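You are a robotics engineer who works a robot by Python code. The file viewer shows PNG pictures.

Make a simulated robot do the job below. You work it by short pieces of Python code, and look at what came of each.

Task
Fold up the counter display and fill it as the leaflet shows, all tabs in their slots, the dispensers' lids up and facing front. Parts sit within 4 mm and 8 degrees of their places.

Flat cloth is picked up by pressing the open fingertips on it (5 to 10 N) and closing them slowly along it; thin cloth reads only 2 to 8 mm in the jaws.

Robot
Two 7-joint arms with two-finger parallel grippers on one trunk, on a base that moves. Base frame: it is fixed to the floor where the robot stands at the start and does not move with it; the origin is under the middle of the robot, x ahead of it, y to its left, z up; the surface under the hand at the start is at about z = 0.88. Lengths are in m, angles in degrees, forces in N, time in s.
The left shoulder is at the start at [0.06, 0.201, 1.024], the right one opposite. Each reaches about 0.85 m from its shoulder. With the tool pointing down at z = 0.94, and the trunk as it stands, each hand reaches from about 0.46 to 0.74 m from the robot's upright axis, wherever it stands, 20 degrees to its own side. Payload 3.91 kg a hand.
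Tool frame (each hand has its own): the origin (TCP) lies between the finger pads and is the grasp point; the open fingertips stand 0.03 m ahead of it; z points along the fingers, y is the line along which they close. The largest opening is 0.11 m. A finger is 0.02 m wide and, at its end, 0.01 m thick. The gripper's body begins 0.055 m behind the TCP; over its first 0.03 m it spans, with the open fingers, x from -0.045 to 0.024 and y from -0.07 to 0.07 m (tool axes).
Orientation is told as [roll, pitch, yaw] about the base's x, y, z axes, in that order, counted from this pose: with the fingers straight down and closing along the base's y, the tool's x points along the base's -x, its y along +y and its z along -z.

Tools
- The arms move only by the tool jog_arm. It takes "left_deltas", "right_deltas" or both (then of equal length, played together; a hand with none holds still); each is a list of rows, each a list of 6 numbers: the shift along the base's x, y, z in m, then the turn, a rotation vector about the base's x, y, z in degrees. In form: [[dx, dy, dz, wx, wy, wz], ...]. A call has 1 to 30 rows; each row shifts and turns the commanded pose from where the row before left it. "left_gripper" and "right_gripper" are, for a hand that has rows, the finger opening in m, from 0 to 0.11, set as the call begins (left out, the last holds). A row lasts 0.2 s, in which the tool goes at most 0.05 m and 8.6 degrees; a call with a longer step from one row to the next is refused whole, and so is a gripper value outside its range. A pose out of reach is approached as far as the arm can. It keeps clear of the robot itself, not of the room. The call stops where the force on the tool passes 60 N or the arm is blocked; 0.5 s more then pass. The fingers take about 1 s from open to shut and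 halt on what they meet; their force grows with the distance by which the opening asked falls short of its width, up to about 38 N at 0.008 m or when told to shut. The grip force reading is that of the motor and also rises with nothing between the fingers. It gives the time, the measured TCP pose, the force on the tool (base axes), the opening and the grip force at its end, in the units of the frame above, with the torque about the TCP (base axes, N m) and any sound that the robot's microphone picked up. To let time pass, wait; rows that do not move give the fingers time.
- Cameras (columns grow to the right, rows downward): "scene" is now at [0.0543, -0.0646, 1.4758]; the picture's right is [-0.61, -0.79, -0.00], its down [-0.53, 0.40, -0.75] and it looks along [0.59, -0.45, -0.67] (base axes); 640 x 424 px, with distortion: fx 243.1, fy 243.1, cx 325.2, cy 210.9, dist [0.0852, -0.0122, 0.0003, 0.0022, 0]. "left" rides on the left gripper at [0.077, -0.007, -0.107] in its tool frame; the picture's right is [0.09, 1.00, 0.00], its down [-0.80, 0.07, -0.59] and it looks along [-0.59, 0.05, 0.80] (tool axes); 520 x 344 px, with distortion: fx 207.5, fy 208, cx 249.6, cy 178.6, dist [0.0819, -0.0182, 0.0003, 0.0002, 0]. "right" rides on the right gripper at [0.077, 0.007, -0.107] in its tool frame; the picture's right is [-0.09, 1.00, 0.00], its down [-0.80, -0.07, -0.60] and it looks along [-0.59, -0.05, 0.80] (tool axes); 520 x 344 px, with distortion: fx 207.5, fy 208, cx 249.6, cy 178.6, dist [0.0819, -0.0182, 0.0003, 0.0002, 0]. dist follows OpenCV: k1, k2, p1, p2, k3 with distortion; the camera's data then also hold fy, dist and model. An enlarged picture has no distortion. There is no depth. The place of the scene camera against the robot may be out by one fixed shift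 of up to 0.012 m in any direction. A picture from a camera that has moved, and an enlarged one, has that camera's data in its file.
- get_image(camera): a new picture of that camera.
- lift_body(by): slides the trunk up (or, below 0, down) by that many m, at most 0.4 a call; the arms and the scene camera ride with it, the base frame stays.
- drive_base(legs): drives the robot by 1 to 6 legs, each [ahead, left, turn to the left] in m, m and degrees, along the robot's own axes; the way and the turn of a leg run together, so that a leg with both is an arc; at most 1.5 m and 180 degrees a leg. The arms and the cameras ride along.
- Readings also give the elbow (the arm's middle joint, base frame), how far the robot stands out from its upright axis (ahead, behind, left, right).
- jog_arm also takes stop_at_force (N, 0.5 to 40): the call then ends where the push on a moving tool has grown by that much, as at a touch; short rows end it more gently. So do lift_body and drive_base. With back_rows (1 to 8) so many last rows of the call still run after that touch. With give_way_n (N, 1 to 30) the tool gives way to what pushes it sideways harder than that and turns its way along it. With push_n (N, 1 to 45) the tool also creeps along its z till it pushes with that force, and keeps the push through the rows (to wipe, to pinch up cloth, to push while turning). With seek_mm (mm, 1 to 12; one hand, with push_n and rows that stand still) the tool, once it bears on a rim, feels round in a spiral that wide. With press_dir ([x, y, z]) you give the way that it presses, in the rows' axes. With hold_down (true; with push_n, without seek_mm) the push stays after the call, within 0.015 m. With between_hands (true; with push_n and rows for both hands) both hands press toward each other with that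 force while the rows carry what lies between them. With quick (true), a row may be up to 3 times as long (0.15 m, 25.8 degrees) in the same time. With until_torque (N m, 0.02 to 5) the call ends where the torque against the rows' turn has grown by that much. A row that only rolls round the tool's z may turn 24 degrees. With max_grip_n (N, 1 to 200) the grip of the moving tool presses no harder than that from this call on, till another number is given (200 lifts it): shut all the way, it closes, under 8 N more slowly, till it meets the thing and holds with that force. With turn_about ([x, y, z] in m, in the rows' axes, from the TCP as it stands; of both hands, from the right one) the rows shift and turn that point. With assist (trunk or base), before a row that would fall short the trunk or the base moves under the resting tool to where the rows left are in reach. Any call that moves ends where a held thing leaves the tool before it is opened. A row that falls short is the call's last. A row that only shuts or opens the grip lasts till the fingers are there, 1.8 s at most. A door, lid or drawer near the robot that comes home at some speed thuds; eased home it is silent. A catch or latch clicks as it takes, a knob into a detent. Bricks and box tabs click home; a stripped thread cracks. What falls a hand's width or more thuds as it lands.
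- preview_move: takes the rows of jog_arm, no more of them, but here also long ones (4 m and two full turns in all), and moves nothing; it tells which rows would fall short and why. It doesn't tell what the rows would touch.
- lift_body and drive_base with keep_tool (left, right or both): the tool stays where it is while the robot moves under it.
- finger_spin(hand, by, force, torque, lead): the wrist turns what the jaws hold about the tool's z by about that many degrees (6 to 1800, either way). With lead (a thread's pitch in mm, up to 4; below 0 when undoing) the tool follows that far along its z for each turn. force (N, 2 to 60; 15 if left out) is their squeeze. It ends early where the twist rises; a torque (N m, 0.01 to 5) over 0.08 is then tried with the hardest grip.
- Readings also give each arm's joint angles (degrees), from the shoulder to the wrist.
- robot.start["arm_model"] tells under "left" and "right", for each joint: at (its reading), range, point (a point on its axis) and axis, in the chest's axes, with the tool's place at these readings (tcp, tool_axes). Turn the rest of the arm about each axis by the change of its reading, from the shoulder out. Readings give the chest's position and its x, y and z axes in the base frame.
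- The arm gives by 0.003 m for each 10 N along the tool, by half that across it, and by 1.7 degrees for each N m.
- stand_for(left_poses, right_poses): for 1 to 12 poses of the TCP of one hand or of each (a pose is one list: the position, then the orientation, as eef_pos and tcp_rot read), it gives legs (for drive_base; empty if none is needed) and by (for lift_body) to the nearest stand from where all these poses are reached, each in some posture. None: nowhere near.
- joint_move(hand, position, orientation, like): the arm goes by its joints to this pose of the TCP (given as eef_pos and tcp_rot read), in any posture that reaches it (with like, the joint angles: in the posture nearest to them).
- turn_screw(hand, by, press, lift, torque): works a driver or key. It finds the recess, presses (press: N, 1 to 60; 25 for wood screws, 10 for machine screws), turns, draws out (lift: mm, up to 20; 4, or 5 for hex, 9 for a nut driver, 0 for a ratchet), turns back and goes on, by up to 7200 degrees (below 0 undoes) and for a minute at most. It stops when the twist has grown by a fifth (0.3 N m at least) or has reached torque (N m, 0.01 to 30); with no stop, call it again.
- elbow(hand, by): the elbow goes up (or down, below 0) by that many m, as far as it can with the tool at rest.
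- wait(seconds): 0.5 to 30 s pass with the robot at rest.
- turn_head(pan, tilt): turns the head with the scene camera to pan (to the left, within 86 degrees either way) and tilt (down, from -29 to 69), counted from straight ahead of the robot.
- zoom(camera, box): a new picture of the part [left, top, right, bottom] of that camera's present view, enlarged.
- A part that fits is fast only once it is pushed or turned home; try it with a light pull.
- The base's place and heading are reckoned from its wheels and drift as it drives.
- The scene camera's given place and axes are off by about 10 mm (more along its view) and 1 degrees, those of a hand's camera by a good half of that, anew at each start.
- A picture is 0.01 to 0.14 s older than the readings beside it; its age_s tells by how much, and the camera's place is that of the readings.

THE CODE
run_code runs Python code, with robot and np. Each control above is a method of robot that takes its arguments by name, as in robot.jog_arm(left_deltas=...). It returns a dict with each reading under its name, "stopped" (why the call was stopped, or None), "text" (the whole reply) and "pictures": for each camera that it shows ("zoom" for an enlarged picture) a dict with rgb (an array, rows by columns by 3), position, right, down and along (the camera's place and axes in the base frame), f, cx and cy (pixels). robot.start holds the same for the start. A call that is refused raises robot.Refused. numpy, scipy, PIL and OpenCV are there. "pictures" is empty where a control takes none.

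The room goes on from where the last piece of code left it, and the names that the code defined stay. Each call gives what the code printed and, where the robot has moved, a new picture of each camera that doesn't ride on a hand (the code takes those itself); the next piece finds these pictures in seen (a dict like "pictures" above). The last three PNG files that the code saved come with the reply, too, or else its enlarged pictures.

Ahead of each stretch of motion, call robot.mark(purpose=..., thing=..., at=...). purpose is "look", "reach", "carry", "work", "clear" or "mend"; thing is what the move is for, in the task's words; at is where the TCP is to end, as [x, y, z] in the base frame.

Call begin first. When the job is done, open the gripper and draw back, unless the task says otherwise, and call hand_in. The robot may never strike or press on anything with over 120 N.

Request:
begin()

```text
The code runs in /workdir/runs/start0.
time_s: 0.0
left_eef_pos: [0.3714, -0.0679, 1.1552]
left_tcp_rot: [0.1, 0.2, -0.1]
left_force: [-0.1, 0.4, 0.1]
left_wrist_torque: [-0.03, 0.02, -0.03]
left_gripper_width: 0.1099
left_gripper_force: 0.1
left_joint angles: [-49.6, 31.4, 0.5, 70.4, -13.0, 93.8, 51.0]
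left_elbow: [0.175, 0.1755, 1.3406]
right_eef_pos: [0.3068, -0.4167, 1.1894]
right_tcp_rot: [0.0, 0.1, 0.1]
right_force: [0.0, 1.3, 0.5]
right_wrist_torque: [-0.01, 0.02, 0.01]
right_gripper_width: 0.1099
right_gripper_force: 0.0
right_joint angles: [23.4, -7.4, 5.6, 81.1, -18.6, 99.4, -22.0]
right_elbow: [0.0159, -0.2992, 1.345]
trunk travel left (down, up): [-0.468, 0.122]
robot x, y, heading: [0.0009, -0.0039, 0.1]
stands out: [0.424, 0.287, 0.298, 0.487]
chest position: [0.0015, -0.0018, 1.0234]
chest axes: [[1.0, 0.0, -0.0011], [0.0, 1.0, 0.001], [0.0011, -0.001, 1.0]]
head pan, tilt: [-37.4, 41.7]
at 0 s; pictures: scene
```

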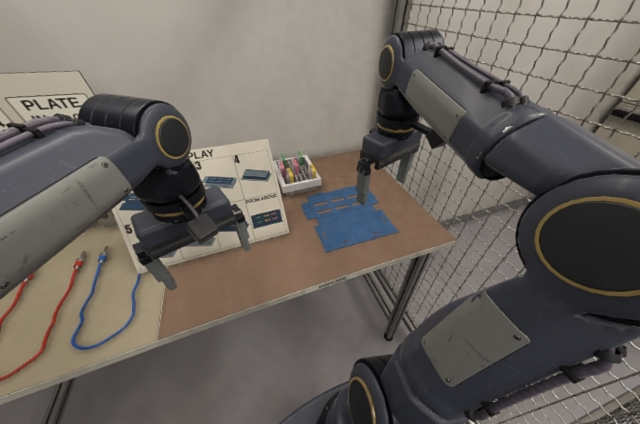

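```python
from PIL import Image
import cv2
def save(p,name,scale=1):
    im=Image.fromarray(p['rgb'])
    if scale!=1: im=im.resize((int(im.width*scale),int(im.height*scale)),Image.LANCZOS)
    im.save(name)
l=robot.get_image(camera='left')['pictures']['left']; r=robot.get_image(camera='right')['pictures']['right']
save(l,'l.png',2); save(r,'r.png',2)
z=robot.zoom(camera='scene',box=[110,130,310,270])['pictures']['zoom']; save(z,'z.png')
print({k:v for k,v in z.items() if k!='rgb'}, z['rgb'].shape)
print({k:v for k,v in r.items() if k!='rgb'})
print(robot.start.keys())
print(robot.start['arm_model'])
```

```text
{'position': array([ 0.0543, -0.0646,  1.4758]), 'right': array([-6.071e-01, -7.946e-01, -1.000e-04]), 'down': array([-0.5297,  0.4049, -0.7453]), 'along': array([ 0.5923, -0.4524, -0.6667]), 'f': 738.9, 'cx': 654.5, 'cy': 243.5, 'age_s': 0.027} (422, 640, 3)
{'position': array([ 0.2305, -0.4101,  1.2969]), 'right': array([0.0874, 0.9962, 0.0011]), 'down': array([ 0.8018, -0.071 ,  0.5933]), 'along': array([ 0.5911, -0.051 , -0.805 ]), 'f': 207.5, 'cx': 249.6, 'cy': 178.6, 'fy': 208.0, 'dist': array([ 0.0819, -0.0182,  0.0003,  0.0002,  0.    ]), 'model': 'radial', 'age_s': 0.031}
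dict_keys(['stopped', 'text', 'time_s', 'left_eef_pos', 'left_tcp_rot', 'left_force', 'left_wrist_torque', 'left_gripper_width', 'left_gripper_force', 'left_joint angles', 'left_elbow', 'right_eef_pos', 'right_tcp_rot', 'right_force', 'right_wrist_torque', 'right_gripper_width', 'right_gripper_force', 'right_joint angles', 'right_elbow', 'trunk travel left (down, up)', 'robot x, y, heading', 'stands out', 'chest position', 'chest axes', 'head pan, tilt', 'pictures', 'arm_model'])
{'left': {'at': [-49.56, 31.36, 0.54, 70.36, -13.03, 93.81, 50.98], 'range': [[-129.0, 129.0], [-84.0, 118.0], [-147.0, 147.0], [2.0, 152.0], [-164.0, 164.0], [-115.0, 115.0], [-172.0, 172.0]], 'point': [[0.059, 0.1471, -0.151], [0.0589, 0.2025, 0.0001], [0.093, 0.1945, 0.0952], [0.1726, 0.176, 0.3173], [0.2353, 0.0986, 0.3241], [0.3686, -0.0658, 0.3385], [0.3687, -0.0659, 0.2685]], 'axis': [[-0.0011, 0.3439, 0.939], [0.7614, 0.6091, -0.2222], [-0.3365, 0.0783, -0.9384], [0.7666, 0.6016, -0.2247], [-0.6282, 0.775, -0.0681], [0.7768, 0.6297, 0.0002], [-0.0012, 0.0011, 1.0]], 'slides': [False, False, False, False, False, False, False], 'tcp': [0.3689, -0.0661, 0.1335], 'tool_axes': [[-1.0, -0.0001, -0.0012], [-0.0001, 1.0, -0.0011], [0.0012, -0.0011, -1.0]]}, 'right': {'at': [23.38, -7.38, 5.57, 81.07, -18.58, 99.42, -21.99], 'range': [[-129.0, 129.0], [-84.0, 118.0], [-147.0, 147.0], [2.0, 152.0], [-164.0, 164.0], [-115.0, 115.0], [-172.0, 172.0]], 'point': [[0.059, -0.1453, -0.1507], [0.0589, -0.2004, 0.0005], [0.0468, -0.2299, 0.0967], [0.0186, -0.2988, 0.3213], [0.11, -0.3357, 0.3378], [0.304, -0.414, 0.3728], [0.3041, -0.4141, 0.3028]], 'axis': [[0.0011, 0.3419, -0.9397], [0.3964, 0.8626, 0.3143], [-0.119, -0.2912, 0.9492], [0.3063, 0.8986, 0.3141], [0.9146, -0.3693, 0.1649], [0.3745, 0.9272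, -0.0003], [0.0011, -0.0007, -1.0]], 'slides': [False, False, False, False, False, False, False], 'tcp': [0.3042, -0.4142, 0.1678], 'tool_axes': [[-1.0, 0.0001, -0.0011], [0.0001, 1.0, -0.0007], [0.0011, -0.0007, -1.0]]}}
at 0 s; pictures: l.png, r.png, z.png
```

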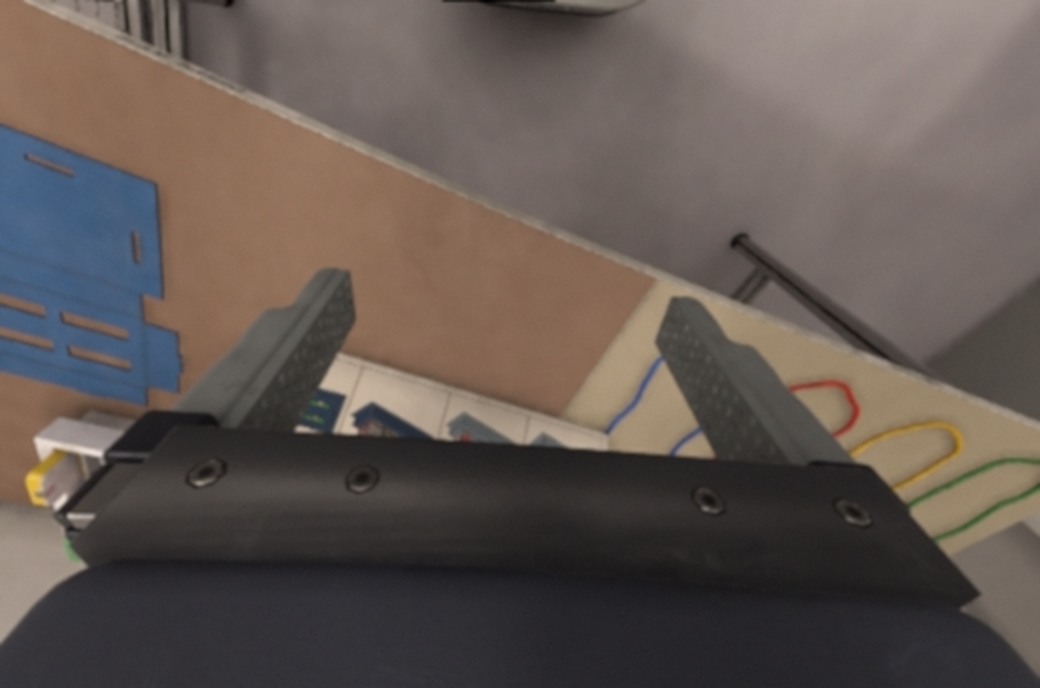

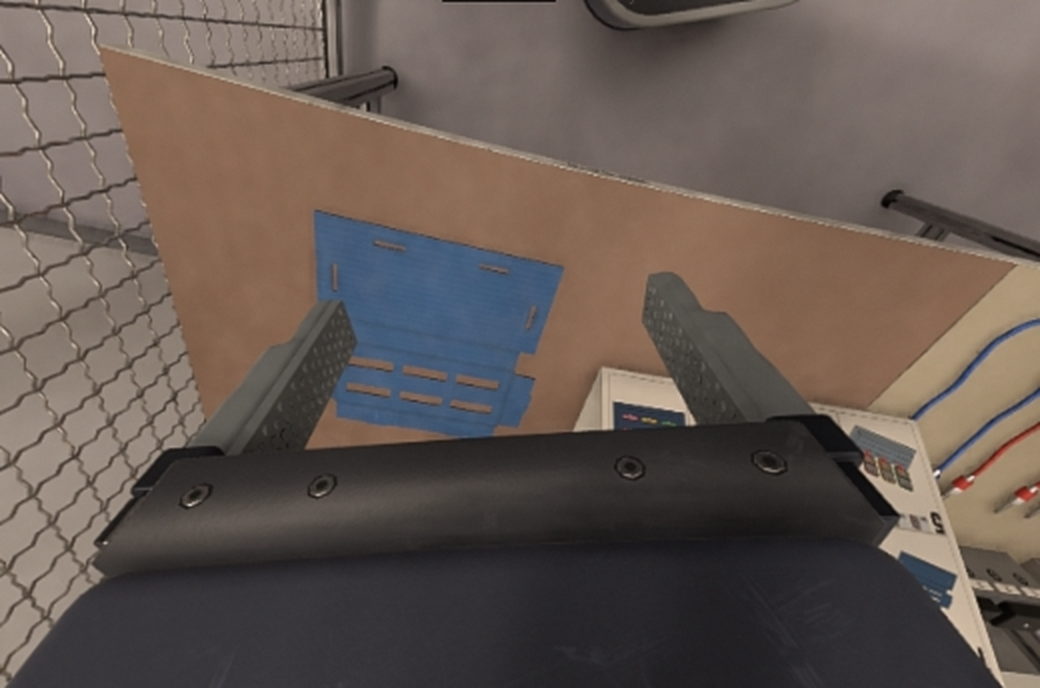

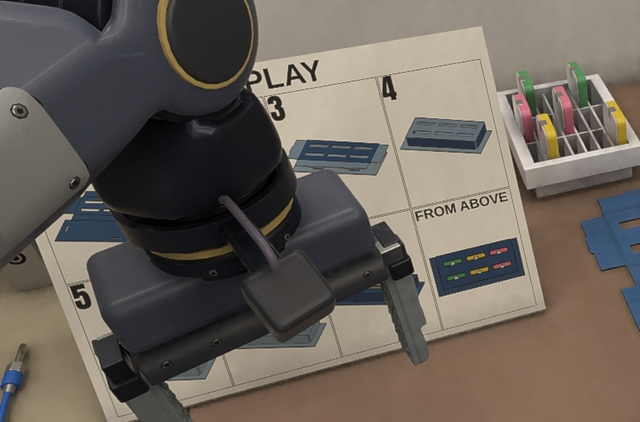

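```python
def zoom(cam,box,name=None,scale=1):
    z=robot.zoom(camera=cam,box=box)['pictures']['zoom']
    if name: save(z,name,scale)
    return z
zb=zoom('scene',[290,170,410,260],'zb.png',2)
zt=zoom('scene',[262,145,337,200],'zt.png',2)
zl=zoom('scene',[200,140,306,240],'zl.png',2)
for z in (zb,zt,zl): print({k:v for k,v in z.items() if k!='rgb'}, z['rgb'].shape)
```

```text
{'position': array([ 0.0543, -0.0646,  1.4758]), 'right': array([-6.071e-01, -7.946e-01, -1.000e-04]), 'down': array([-0.5297,  0.4049, -0.7453]), 'along': array([ 0.5923, -0.4524, -0.6667]), 'f': 1145.8, 'cx': 205.4, 'cy': 191.9, 'age_s': 0.027} (422, 640, 3)
{'position': array([ 0.0543, -0.0646,  1.4758]), 'right': array([-6.071e-01, -7.946e-01, -1.000e-04]), 'down': array([-0.5297,  0.4049, -0.7453]), 'along': array([ 0.5923, -0.4524, -0.6667]), 'f': 1881.1, 'cx': 517.7, 'cy': 506.3, 'age_s': 0.027} (422, 640, 3)
{'position': array([ 0.0543, -0.0646,  1.4758]), 'right': array([-6.071e-01, -7.946e-01, -1.000e-04]), 'down': array([-0.5297,  0.4049, -0.7453]), 'along': array([ 0.5923, -0.4524, -0.6667]), 'f': 1033.1, 'cx': 621.7, 'cy': 298.9, 'age_s': 0.027} (422, 640, 3)
at 0 s; pictures: zb.png, zt.png, zl.png
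```

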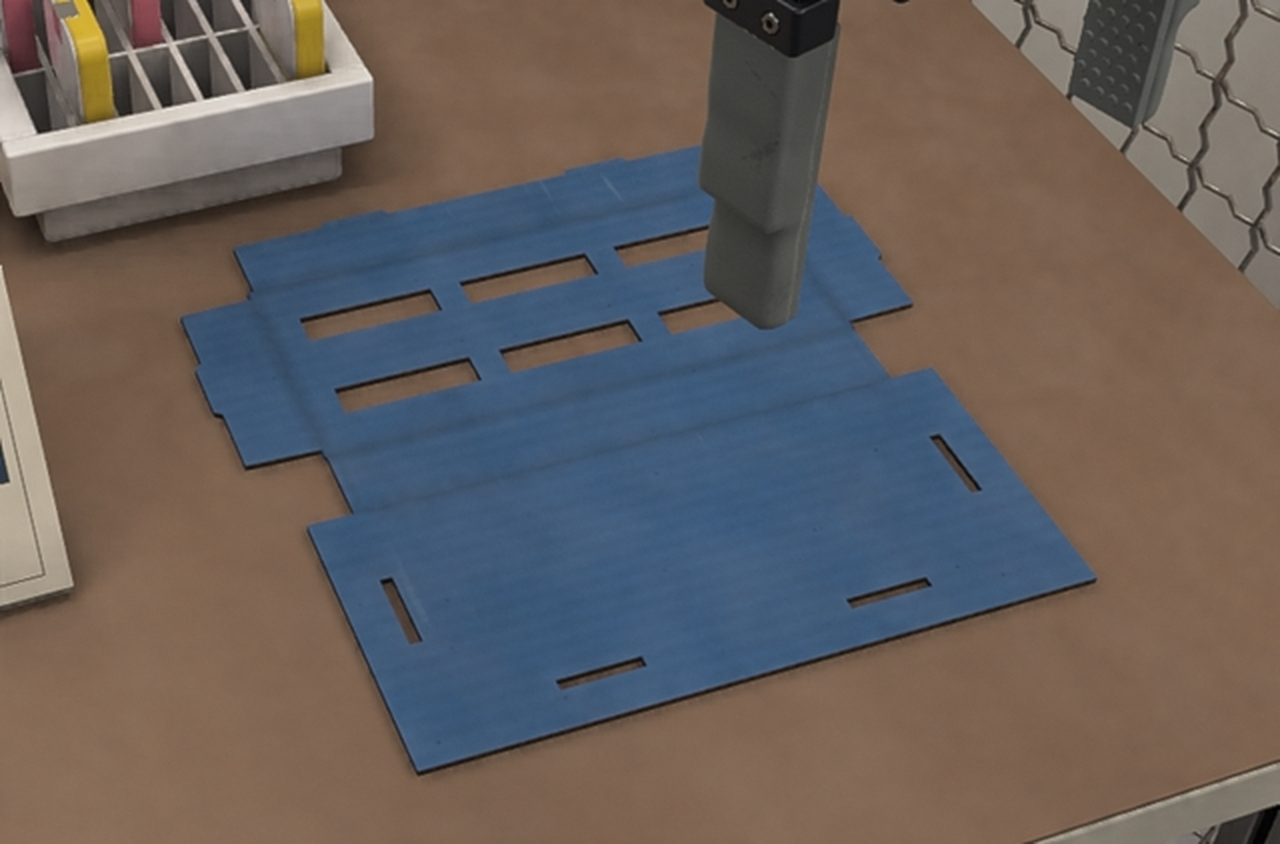

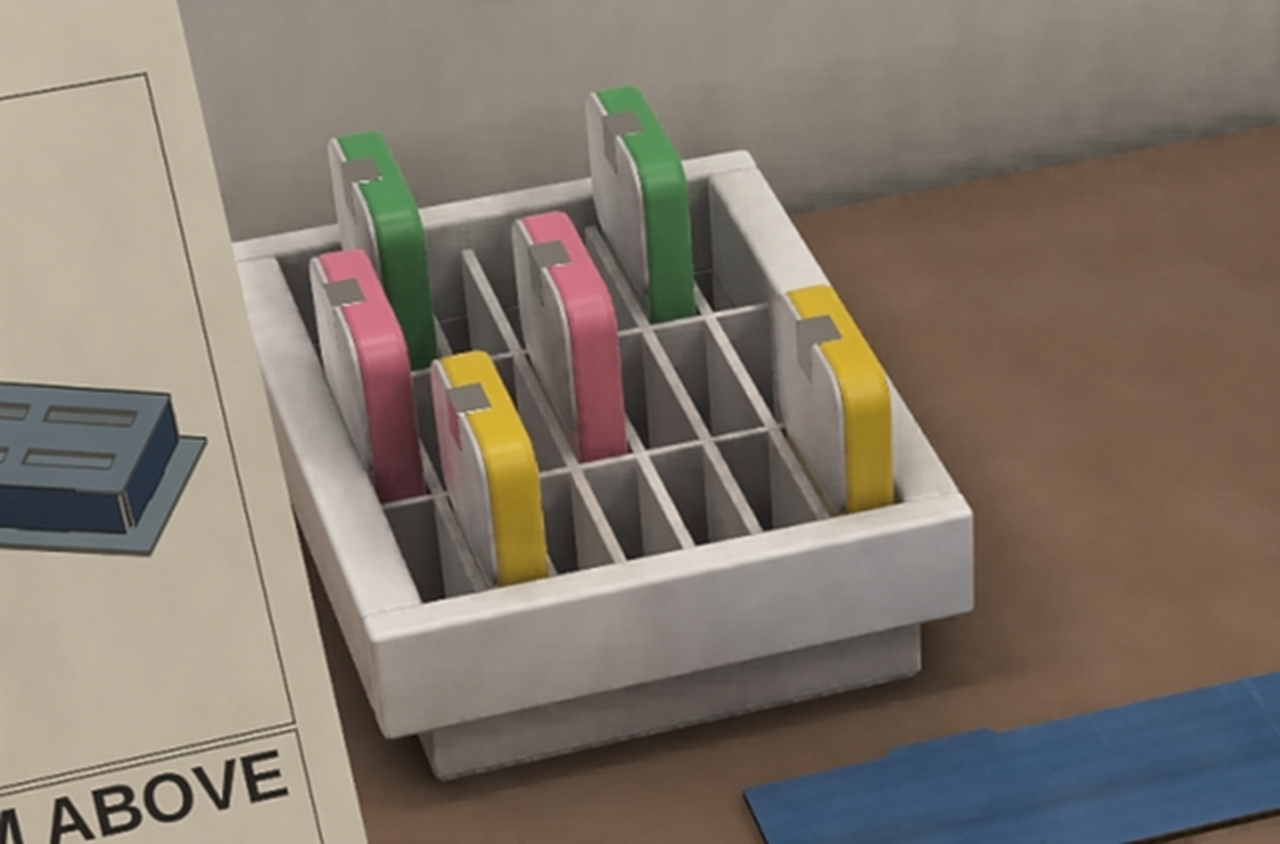

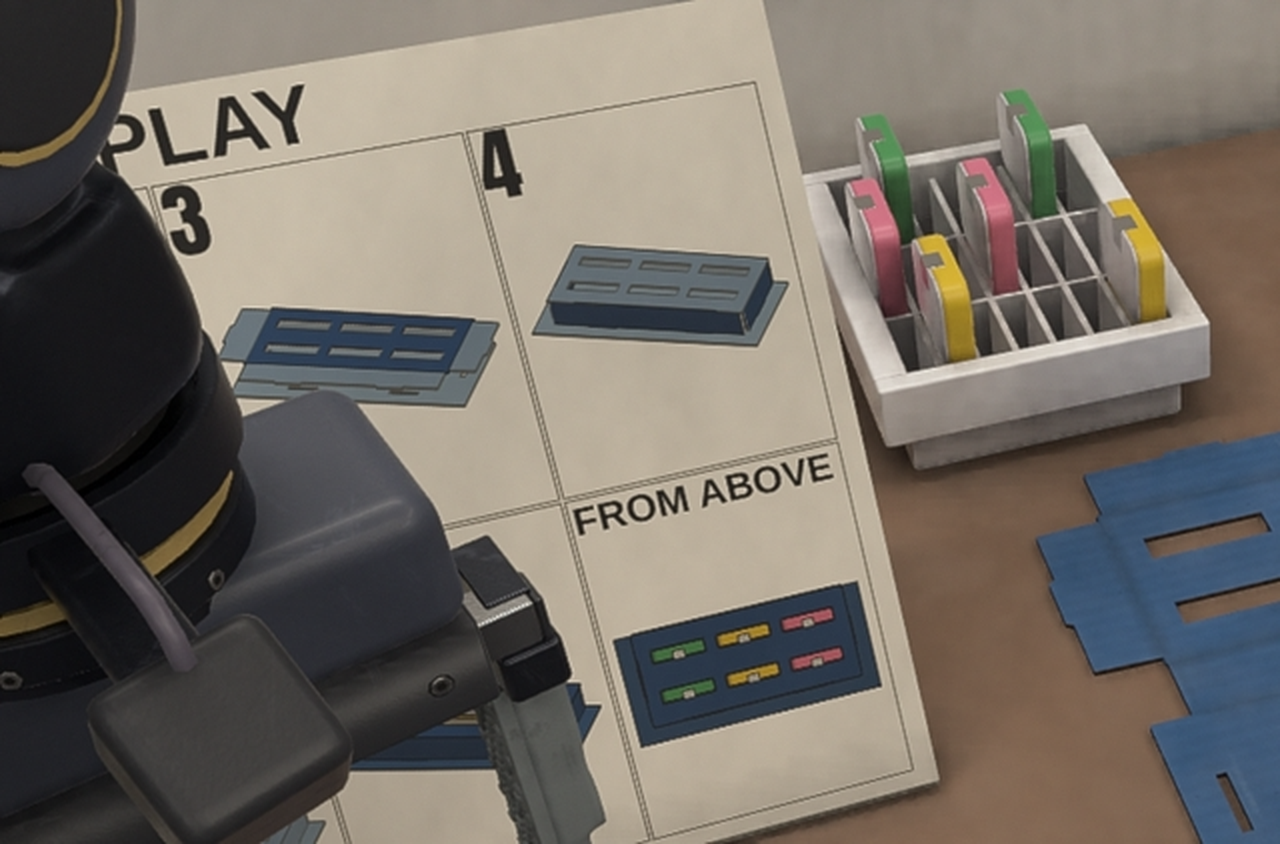

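```python
np.set_printoptions(precision=4,suppress=True,linewidth=160)
def ray(p,u,v):
    if 'dist' in p and p.get('dist') is not None:
        K=np.array([[p['f'],0,p['cx']],[0,p.get('fy',p['f']),p['cy']],[0,0,1]])
        xy=cv2.undistortPoints(np.array([[[u,v]]],float),K,np.array(p['dist'],float))[0,0]
    else: xy=np.array([(u-p['cx'])/p['f'],(v-p['cy'])/p['f']])
    d=np.array(p['right'])*xy[0]+np.array(p['down'])*xy[1]+np.array(p['along'])
    return np.array(p['position'],float),d/np.linalg.norm(d)
def onz(p,u,v,z,s=1):
    o,d=ray(p,(u+.5)/s-.5,(v+.5)/s-.5); return o+d*(z-o[2])/d[2]
def proj(p,P,s=1):
    P=np.atleast_2d(P)-p['position']
    X=np.stack([P@p['right'],P@p['down'],P@p['along']],1)
    K=np.array([[p['f'],0,p['cx']],[0,p.get('fy',p['f']),p['cy']],[0,0,1]])
    d=np.array(p['dist'],float) if p.get('dist') is not None else np.zeros(5)
    uv=cv2.projectPoints(X.astype(float),np.zeros(3),np.zeros(3),K,d)[0][:,0]
    return (uv+.5)*s-.5
def tri(rays):
    A=np.zeros((3,3));b=np.zeros(3)
    for o,d in rays:
        M=np.eye(3)-np.outer(d,d);A+=M;b+=M@o
    P=np.linalg.solve(A,b)
    return P,[np.linalg.norm(np.cross(P-o,d)) for o,d in rays]
def rs(p,u,v,s=1): return ray(p,(u+.5)/s-.5,(v+.5)/s-.5)
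for n,uv in dict(FL=(418,771),FR=(1096,578),BR=(932,368),BL=(307,526),sideL1=(246,467),sideL2=(181,319),frontL=(234,249),sideR=(912,303)).items():
    print(n,onz(zb,*uv,0.882,2))
S=robot.start['pictures']['scene']
for uv in [(456,240),(160,340),(0,398),(362,151),(290,234),(137,274)]: print(uv,onz(S,*uv,0.88))
print(tri([rs(zb,418,771,2),rs(r,563,267,2),rs(l,157,184,2)]))
print(tri([rs(zb,1096,578,2),rs(r,314,210,2)]))
zr=zoom('right',[140,90,300,230],'zr.png',2)
zr2=zoom('right',[400,190,500,330],'zr2.png',2)
```

```text
FL [ 0.4298 -0.3541  0.882 ]
FR [ 0.3522 -0.5981  0.882 ]
BR [ 0.4656 -0.6354  0.882 ]
BL [ 0.5435 -0.3905  0.882 ]
sideL1 [ 0.5825 -0.3903  0.882 ]
sideL2 [ 0.6692 -0.4179  0.882 ]
frontL [ 0.6937 -0.4602  0.882 ]
sideR [ 0.498  -0.6585  0.882 ]
(456, 240) [ 0.2223 -0.714   0.88  ]
(160, 340) [0.4644 0.0884 0.88  ]
(0, 398) [0.5375 0.331  0.88  ]
(362, 151) [ 0.8301 -0.8895  0.88  ]
(290, 234) [ 0.5632 -0.3063  0.88  ]
(137, 274) [0.6919 0.102  0.88  ]
(array([ 0.4247, -0.3562,  0.88  ]), [np.float64(0.005869493412488456), np.float64(0.0028008244877972977), np.float64(0.0037112636908231927)])
(array([ 0.3457, -0.5953,  0.8872]), [np.float64(0.0043797290753875475), np.float64(0.004379729075387446)])
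at 0 s; pictures: zr.png, zr2.png
```

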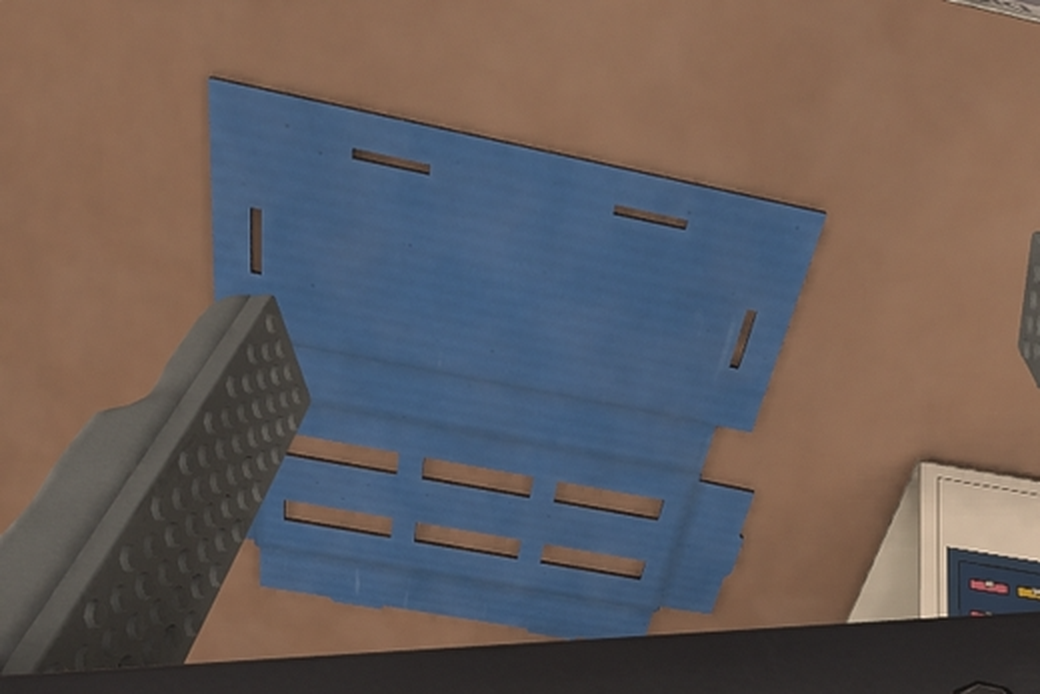

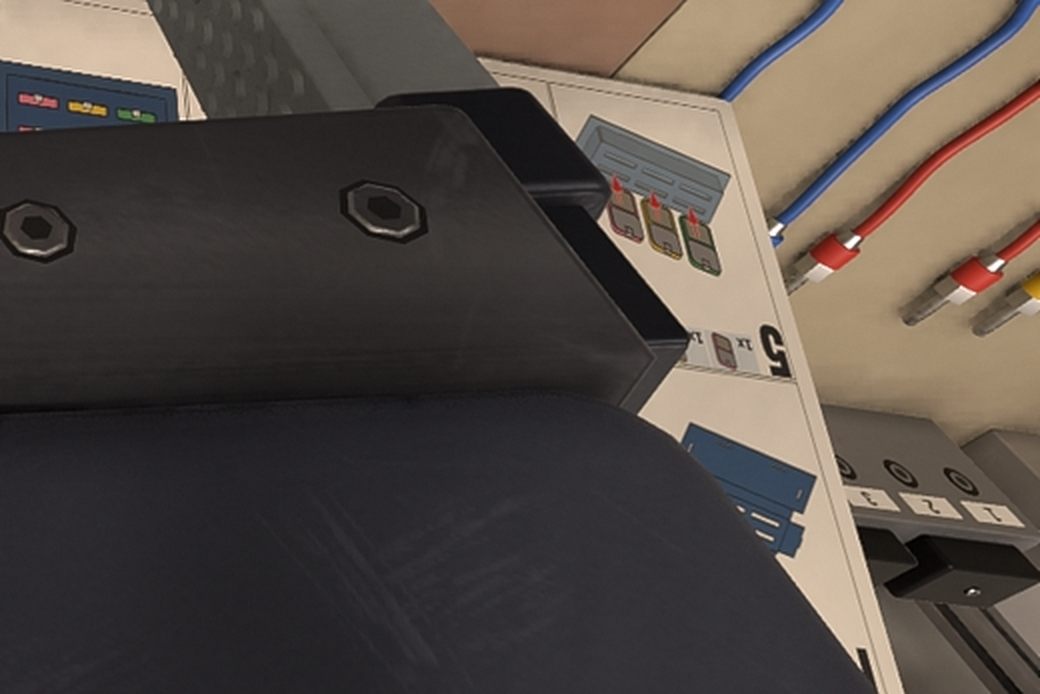

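```python
zf=zoom('scene',[330,220,530,370],'zf.png',2)
zf2=zoom('right',[0,0,240,160],'zf2.png',2)
save(S,'s.png',2)
```

```text
at 0 s; pictures: zf.png, zf2.png, s.png
```

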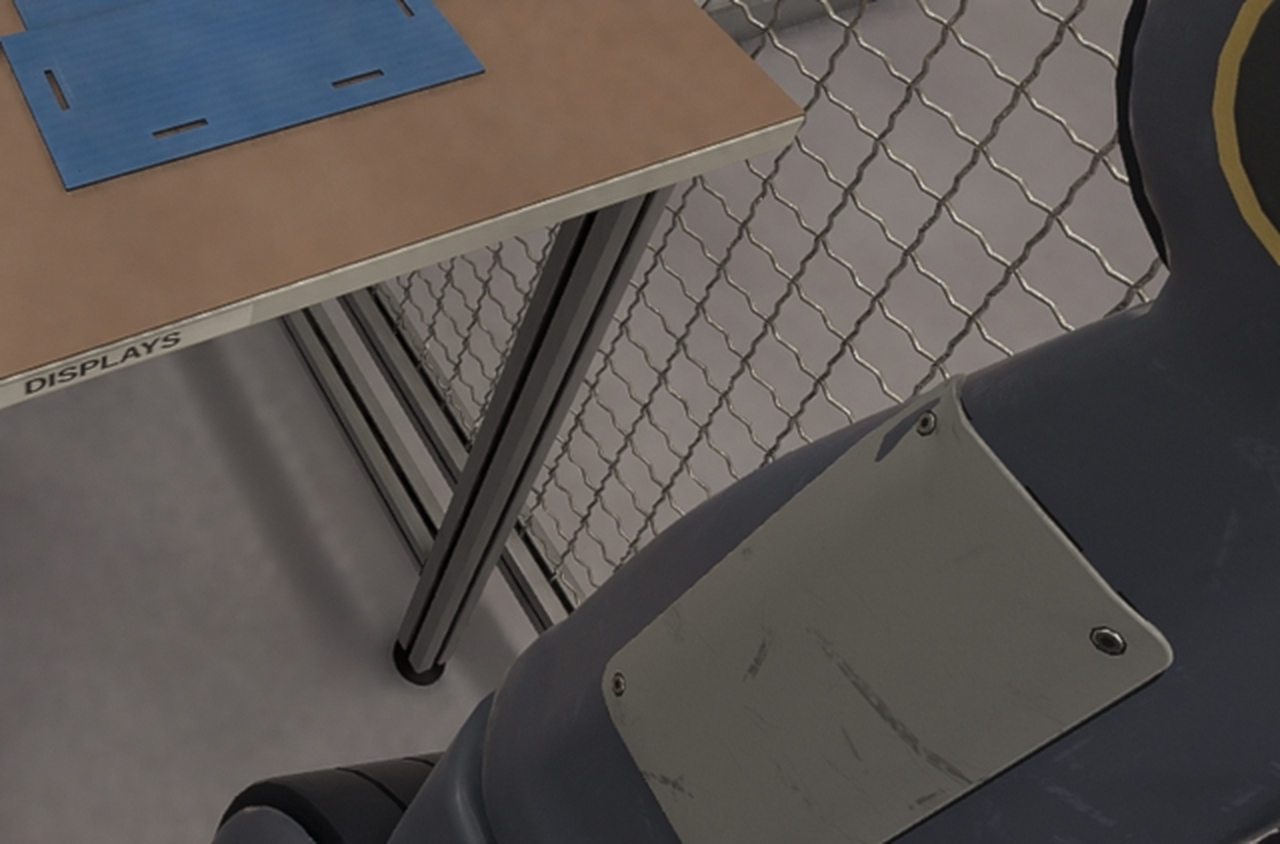

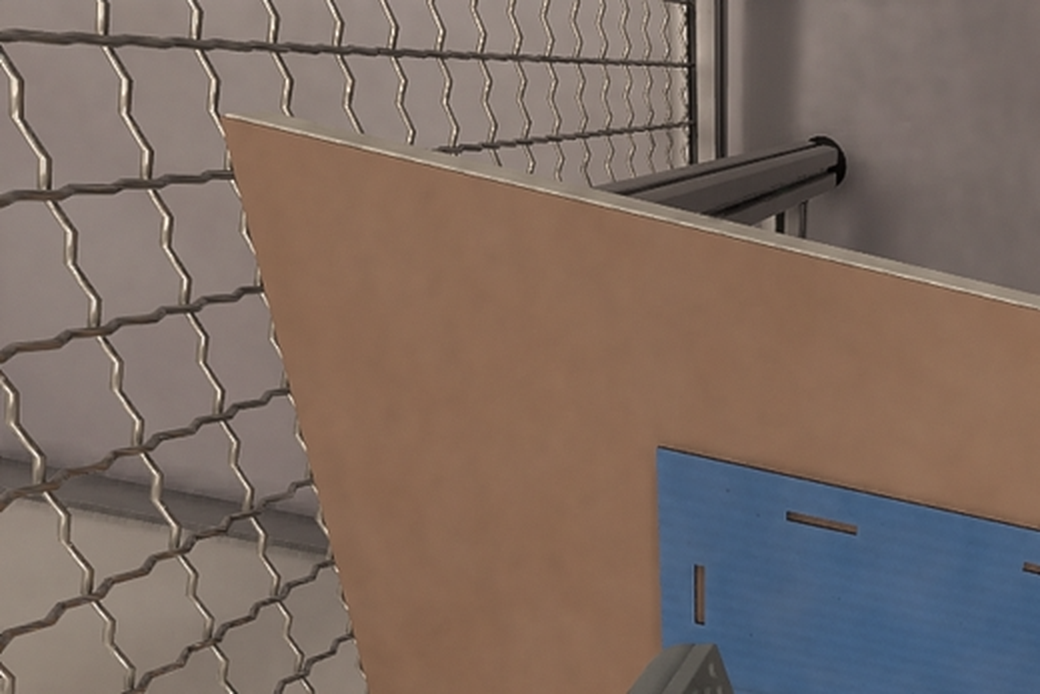

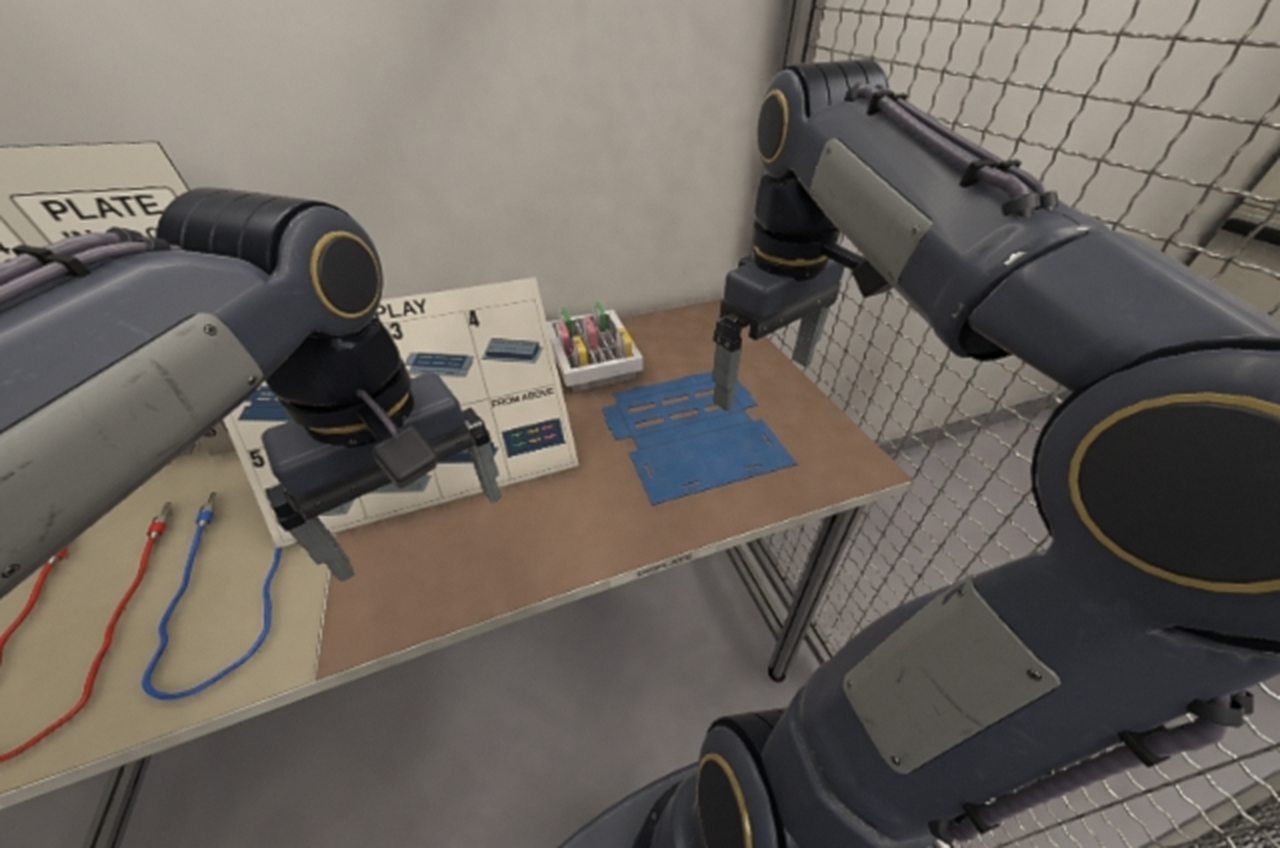

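```python
th=np.radians(-16.8); U=np.array([np.cos(th),np.sin(th),0]); V=np.array([-np.sin(th),np.cos(th),0])
uvz=lambda P: np.array([P@U,P@V,P[2]])
for z in (0.05,0.1,0.15,0.2):
    print(z,uvz(onz(zf,527,520,z,2)),uvz(onz(zf,572,605,z,2)),uvz(onz(zf,372,292,z,2)),'|',uvz(onz(zf2,688,0,z,2)),uvz(onz(zf2,690,160,z,2)))
print('leg',uvz(onz(zf,420,662,0,2)),uvz(onz(zf2,826,160,0,2)))
print('corner',uvz(onz(zf,803,115,.88,2)),uvz(onz(zf2,224,119,.88,2)))
print('leaflet',uvz(onz(S,290,234,.88)),uvz(onz(S,137,274,.88)),uvz(onz(zr,920,463,.88,2)))
print('tray foot',uvz(onz(zt,440,779,.88,2)),uvz(onz(zt,920,670,.88,2)))
print('table back',uvz(onz(zt,800,212,.88,2)),uvz(onz(zt,1279,125,.88,2)))
for z in (1.0,1.05,1.1): print('leaflet top',uvz(onz(S,268,139,z)))
for n,uv in dict(FL=(418,771),FR=(1096,578),BR=(932,368),BL=(307,526),sideL1=(246,467),sideL2=(181,319),frontL=(234,249),sideR=(912,303)).items():
    print(n,uvz(onz(zb,*uv,0.882,2)))
```

```text
0.05 [ 0.5581 -0.7459  0.05  ] [ 0.4678 -0.737   0.05  ] [ 0.8618 -0.7361  0.05  ] | [ 0.3551 -0.7198  0.05  ] [ 0.4962 -0.7218  0.05  ]
0.1 [ 0.541  -0.7214  0.1   ] [ 0.4539 -0.7128  0.1   ] [ 0.8341 -0.7119  0.1   ] | [ 0.3545 -0.704   0.1   ] [ 0.4899 -0.7059  0.1   ]
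0.15 [ 0.5239 -0.6968  0.15  ] [ 0.44   -0.6886  0.15  ] [ 0.8063 -0.6877  0.15  ] | [ 0.3539 -0.6882  0.15  ] [ 0.4836 -0.69    0.15  ]
0.2 [ 0.5068 -0.6723  0.2   ] [ 0.426  -0.6644  0.2   ] [ 0.7786 -0.6635  0.2   ] | [ 0.3532 -0.6724  0.2   ] [ 0.4773 -0.6742  0.2   ]
leg [ 0.4878 -0.5846  0.    ] [ 0.4704 -0.5837 -0.    ]
corner [ 0.4192 -0.6192  0.88  ] [ 0.4134 -0.6238  0.88  ]
leaflet [ 0.6277 -0.1304  0.88  ] [0.6329 0.2976 0.88  ] [ 0.629  -0.1327  0.88  ]
tray foot [ 0.8316 -0.1693  0.88  ] [ 0.8324 -0.2993  0.88  ]
table back [ 1.0708 -0.343   0.88  ] [ 1.069  -0.5047  0.88  ]
leaflet top [ 1.0917 -0.1653  1.    ]
leaflet top [ 0.9844 -0.1527  1.05  ]
leaflet top [ 0.8771 -0.1402  1.1   ]
FL [ 0.5138 -0.2148  0.882 ]
FR [ 0.5101 -0.4707  0.882 ]
BR [ 0.6294 -0.4737  0.882 ]
BL [ 0.6331 -0.2168  0.882 ]
sideL1 [ 0.6705 -0.2053  0.882 ]
sideL2 [ 0.7615 -0.2067  0.882 ]
frontL [ 0.7971 -0.24    0.882 ]
sideR [ 0.6671 -0.4864  0.882 ]
at 0 s; pictures: none, as the robot has not moved
```

```python
robot.mark(purpose='look',thing='leaflet',at=[0.37,0.14,1.155])
R=robot.jog_arm(left_deltas=[[0,0.035,0,0,0,0]]*6)
print(R['text'])
a=zoom('scene',[95,140,195,225],'a.png',2)
b=zoom('scene',[105,200,215,280],'b.png',2)
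c=zoom('scene',[190,180,296,255],'c.png',2)
```

```text
time_s: 1.9
left_eef_pos: [0.3702, 0.1428, 1.1583]
left_tcp_rot: [0.0, 0.2, -0.1]
left_force: [-0.1, 0.1, -0.2]
left_wrist_torque: [0.04, 0.01, 0.02]
left_gripper_width: 0.1099
left_gripper_force: 0.1
left_joint angles: [-34.1, 7.5, -5.8, 89.3, -16.8, 93.0, 28.8]
left_elbow: [0.0967, 0.2918, 1.3456]
right_eef_pos: [0.3064, -0.4162, 1.1896]
right_tcp_rot: [0.0, 0.1, 0.1]
right_force: [-0.1, 0.6, -0.3]
right_wrist_torque: [-0.01, 0.03, -0.01]
right_gripper_width: 0.1099
right_gripper_force: 0.0
right_joint angles: [23.4, -7.4, 5.5, 81.0, -18.5, 99.5, -22.0]
right_elbow: [0.0159, -0.2992, 1.345]
left joints allow a turn about the tool's z of: [200.0, -140.0]
trunk travel left (down, up): [-0.468, 0.122]
robot x, y, heading: [0.0009, -0.0039, 0.1]
stands out: [0.421, 0.287, 0.367, 0.486]
chest position: [0.0014, -0.0014, 1.0234]
chest axes: [[1.0, 0.0, -0.001], [0.0, 1.0, 0.0005], [0.001, -0.0005, 1.0]]
head pan, tilt: [-37.4, 41.7]
at 2 s; pictures: scene, a.png, b.png, c.png
```

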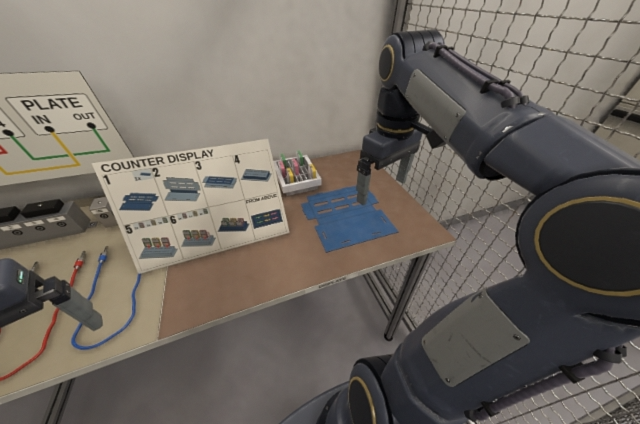

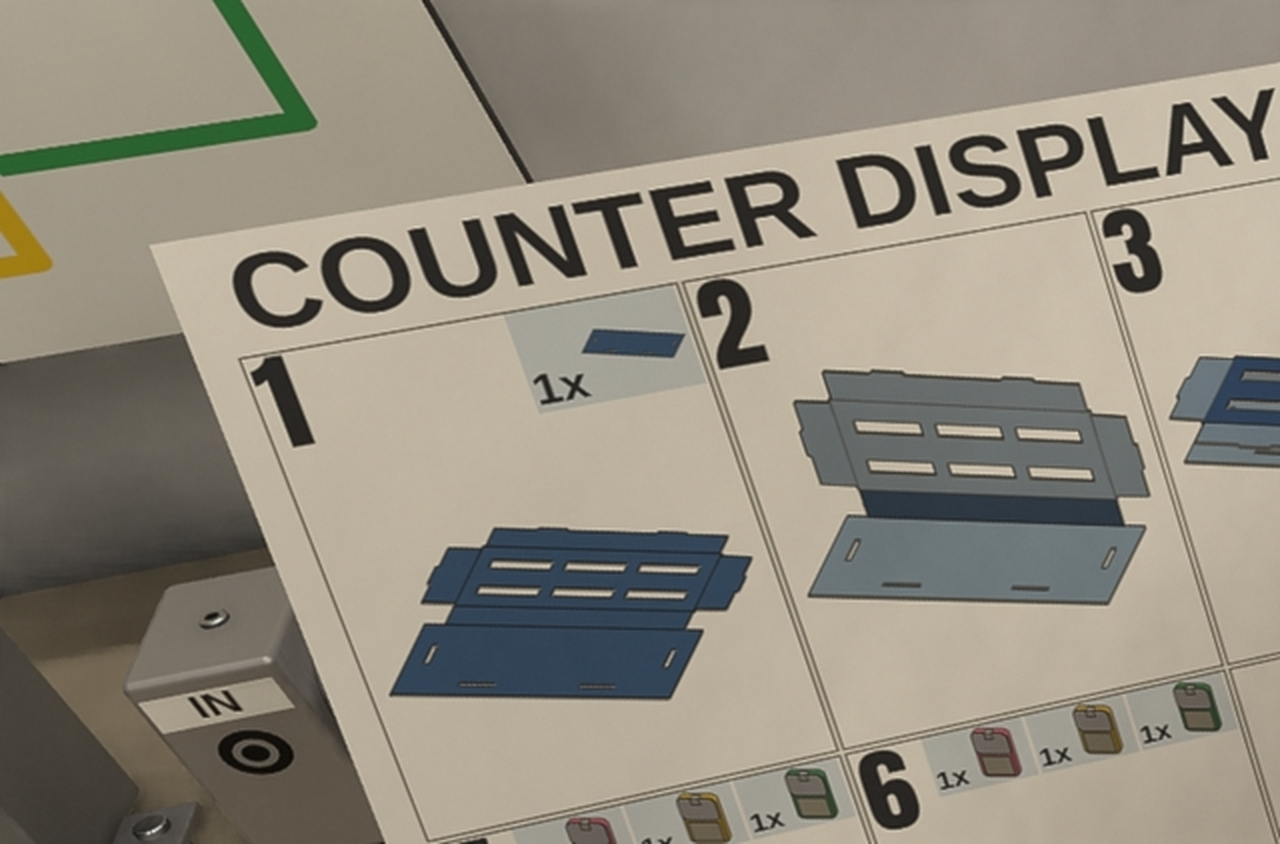

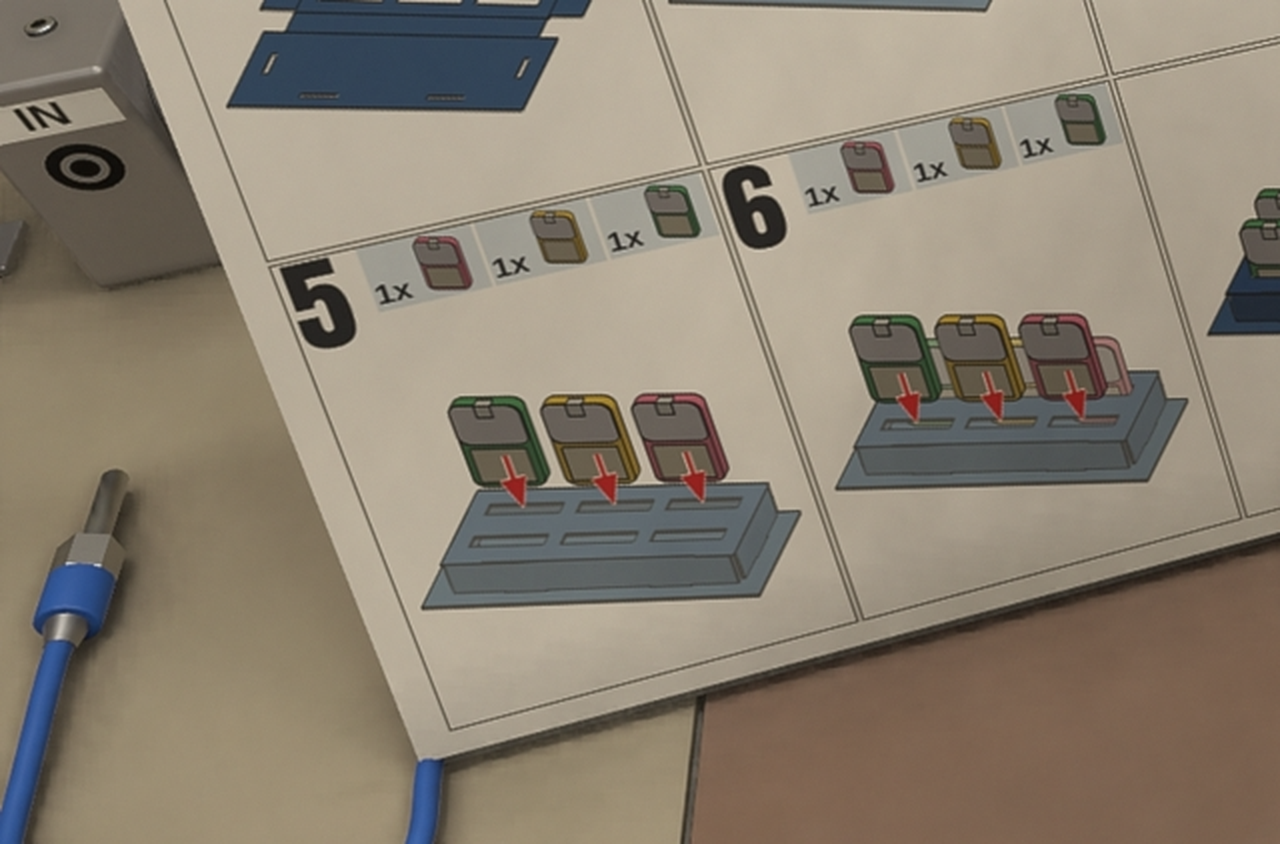

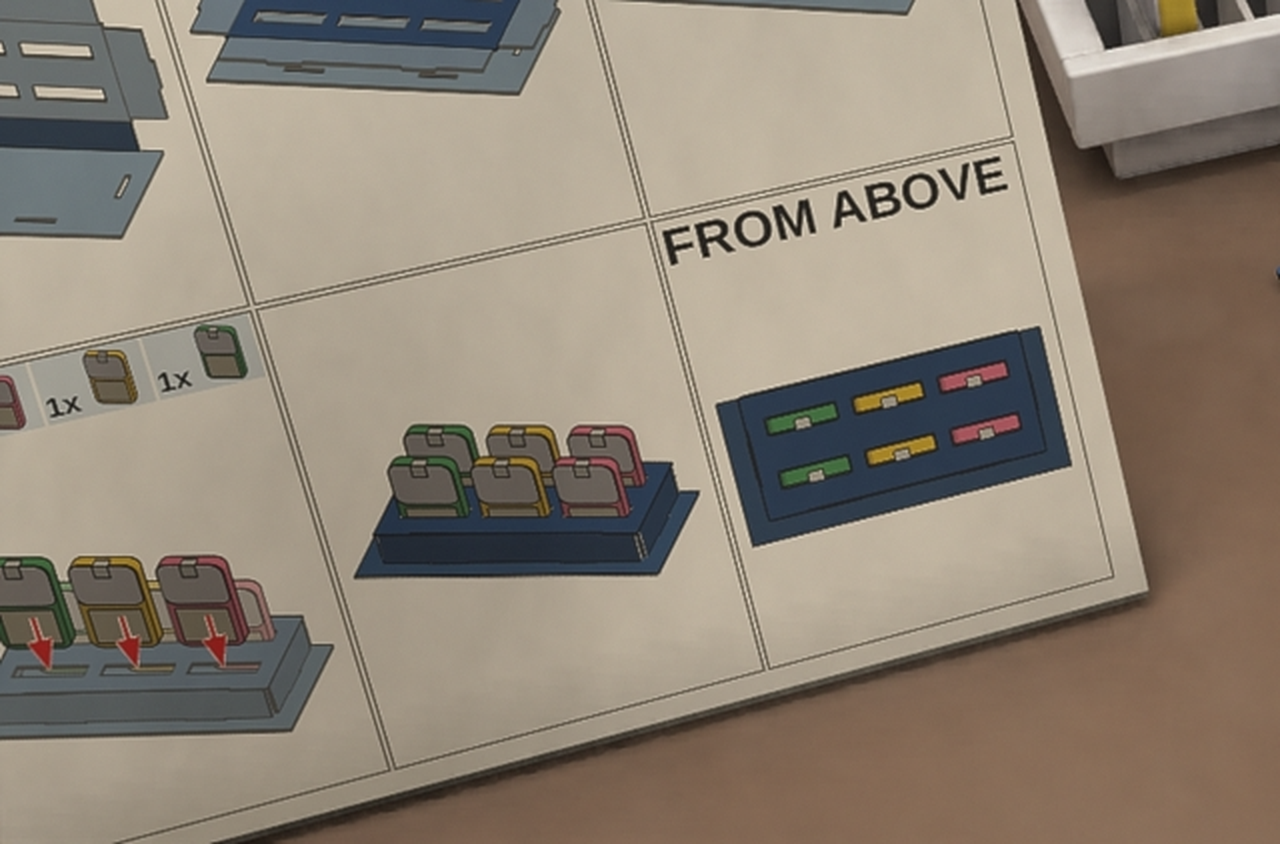

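```python
from PIL import ImageDraw
def W(u,v,z): return U*u+V*v+np.array([0,0,z])
def rect(p,u0,u1,v0,v1,z,res=0.0003,name=None,grid=0.01):
    us=np.arange(u1,u0,-res); vs=np.arange(v1,v0,-res)
    UU,VV=np.meshgrid(us,vs,indexing='ij')
    P=UU[...,None]*U+VV[...,None]*V+np.array([0,0,z])
    Q=P.reshape(-1,3)-p['position']
    x=Q@p['right']/(Q@p['along']); y=Q@p['down']/(Q@p['along'])
    if p.get('dist') is not None:
        k1,k2,p1,p2,k3=p['dist']; r2=x*x+y*y; f=1+k1*r2+k2*r2*r2
        x,y=x*f+2*p1*x*y+p2*(r2+2*x*x), y*f+p1*(r2+2*y*y)+2*p2*x*y
    mx=(x*p['f']+p['cx']).reshape(UU.shape).astype(np.float32); my=(y*p.get('fy',p['f'])+p['cy']).reshape(UU.shape).astype(np.float32)
    out=cv2.remap(p['rgb'],mx,my,cv2.INTER_CUBIC)
    im=Image.fromarray(out); d=ImageDraw.Draw(im)
    for u in np.arange(np.ceil(u0/grid)*grid,u1,grid):
        y=(u1-u)/res; d.line([0,y,8,y],fill='yellow'); d.text((10,y-5),'%.0f'%(u*1000),fill='yellow')
    for v in np.arange(np.ceil(v0/grid)*grid,v1,grid):
        x=(v1-v)/res; d.line([x,0,x,8],fill='yellow'); d.text((x-12,10),'%.0f'%(v*1000),fill='yellow')
    if name: im.save(name)
    return im
rect(zb,0.49,0.82,-0.51,-0.18,0.882,name='a.png')
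rect(zr,0.49,0.82,-0.51,-0.18,0.882,name='b.png')
zl2=zoom('left',[0,50,130,220],None)
rect(zl2,0.49,0.82,-0.51,-0.18,0.882,name='c.png')
```

```text
at 2 s; pictures: a.png, b.png, c.png
```

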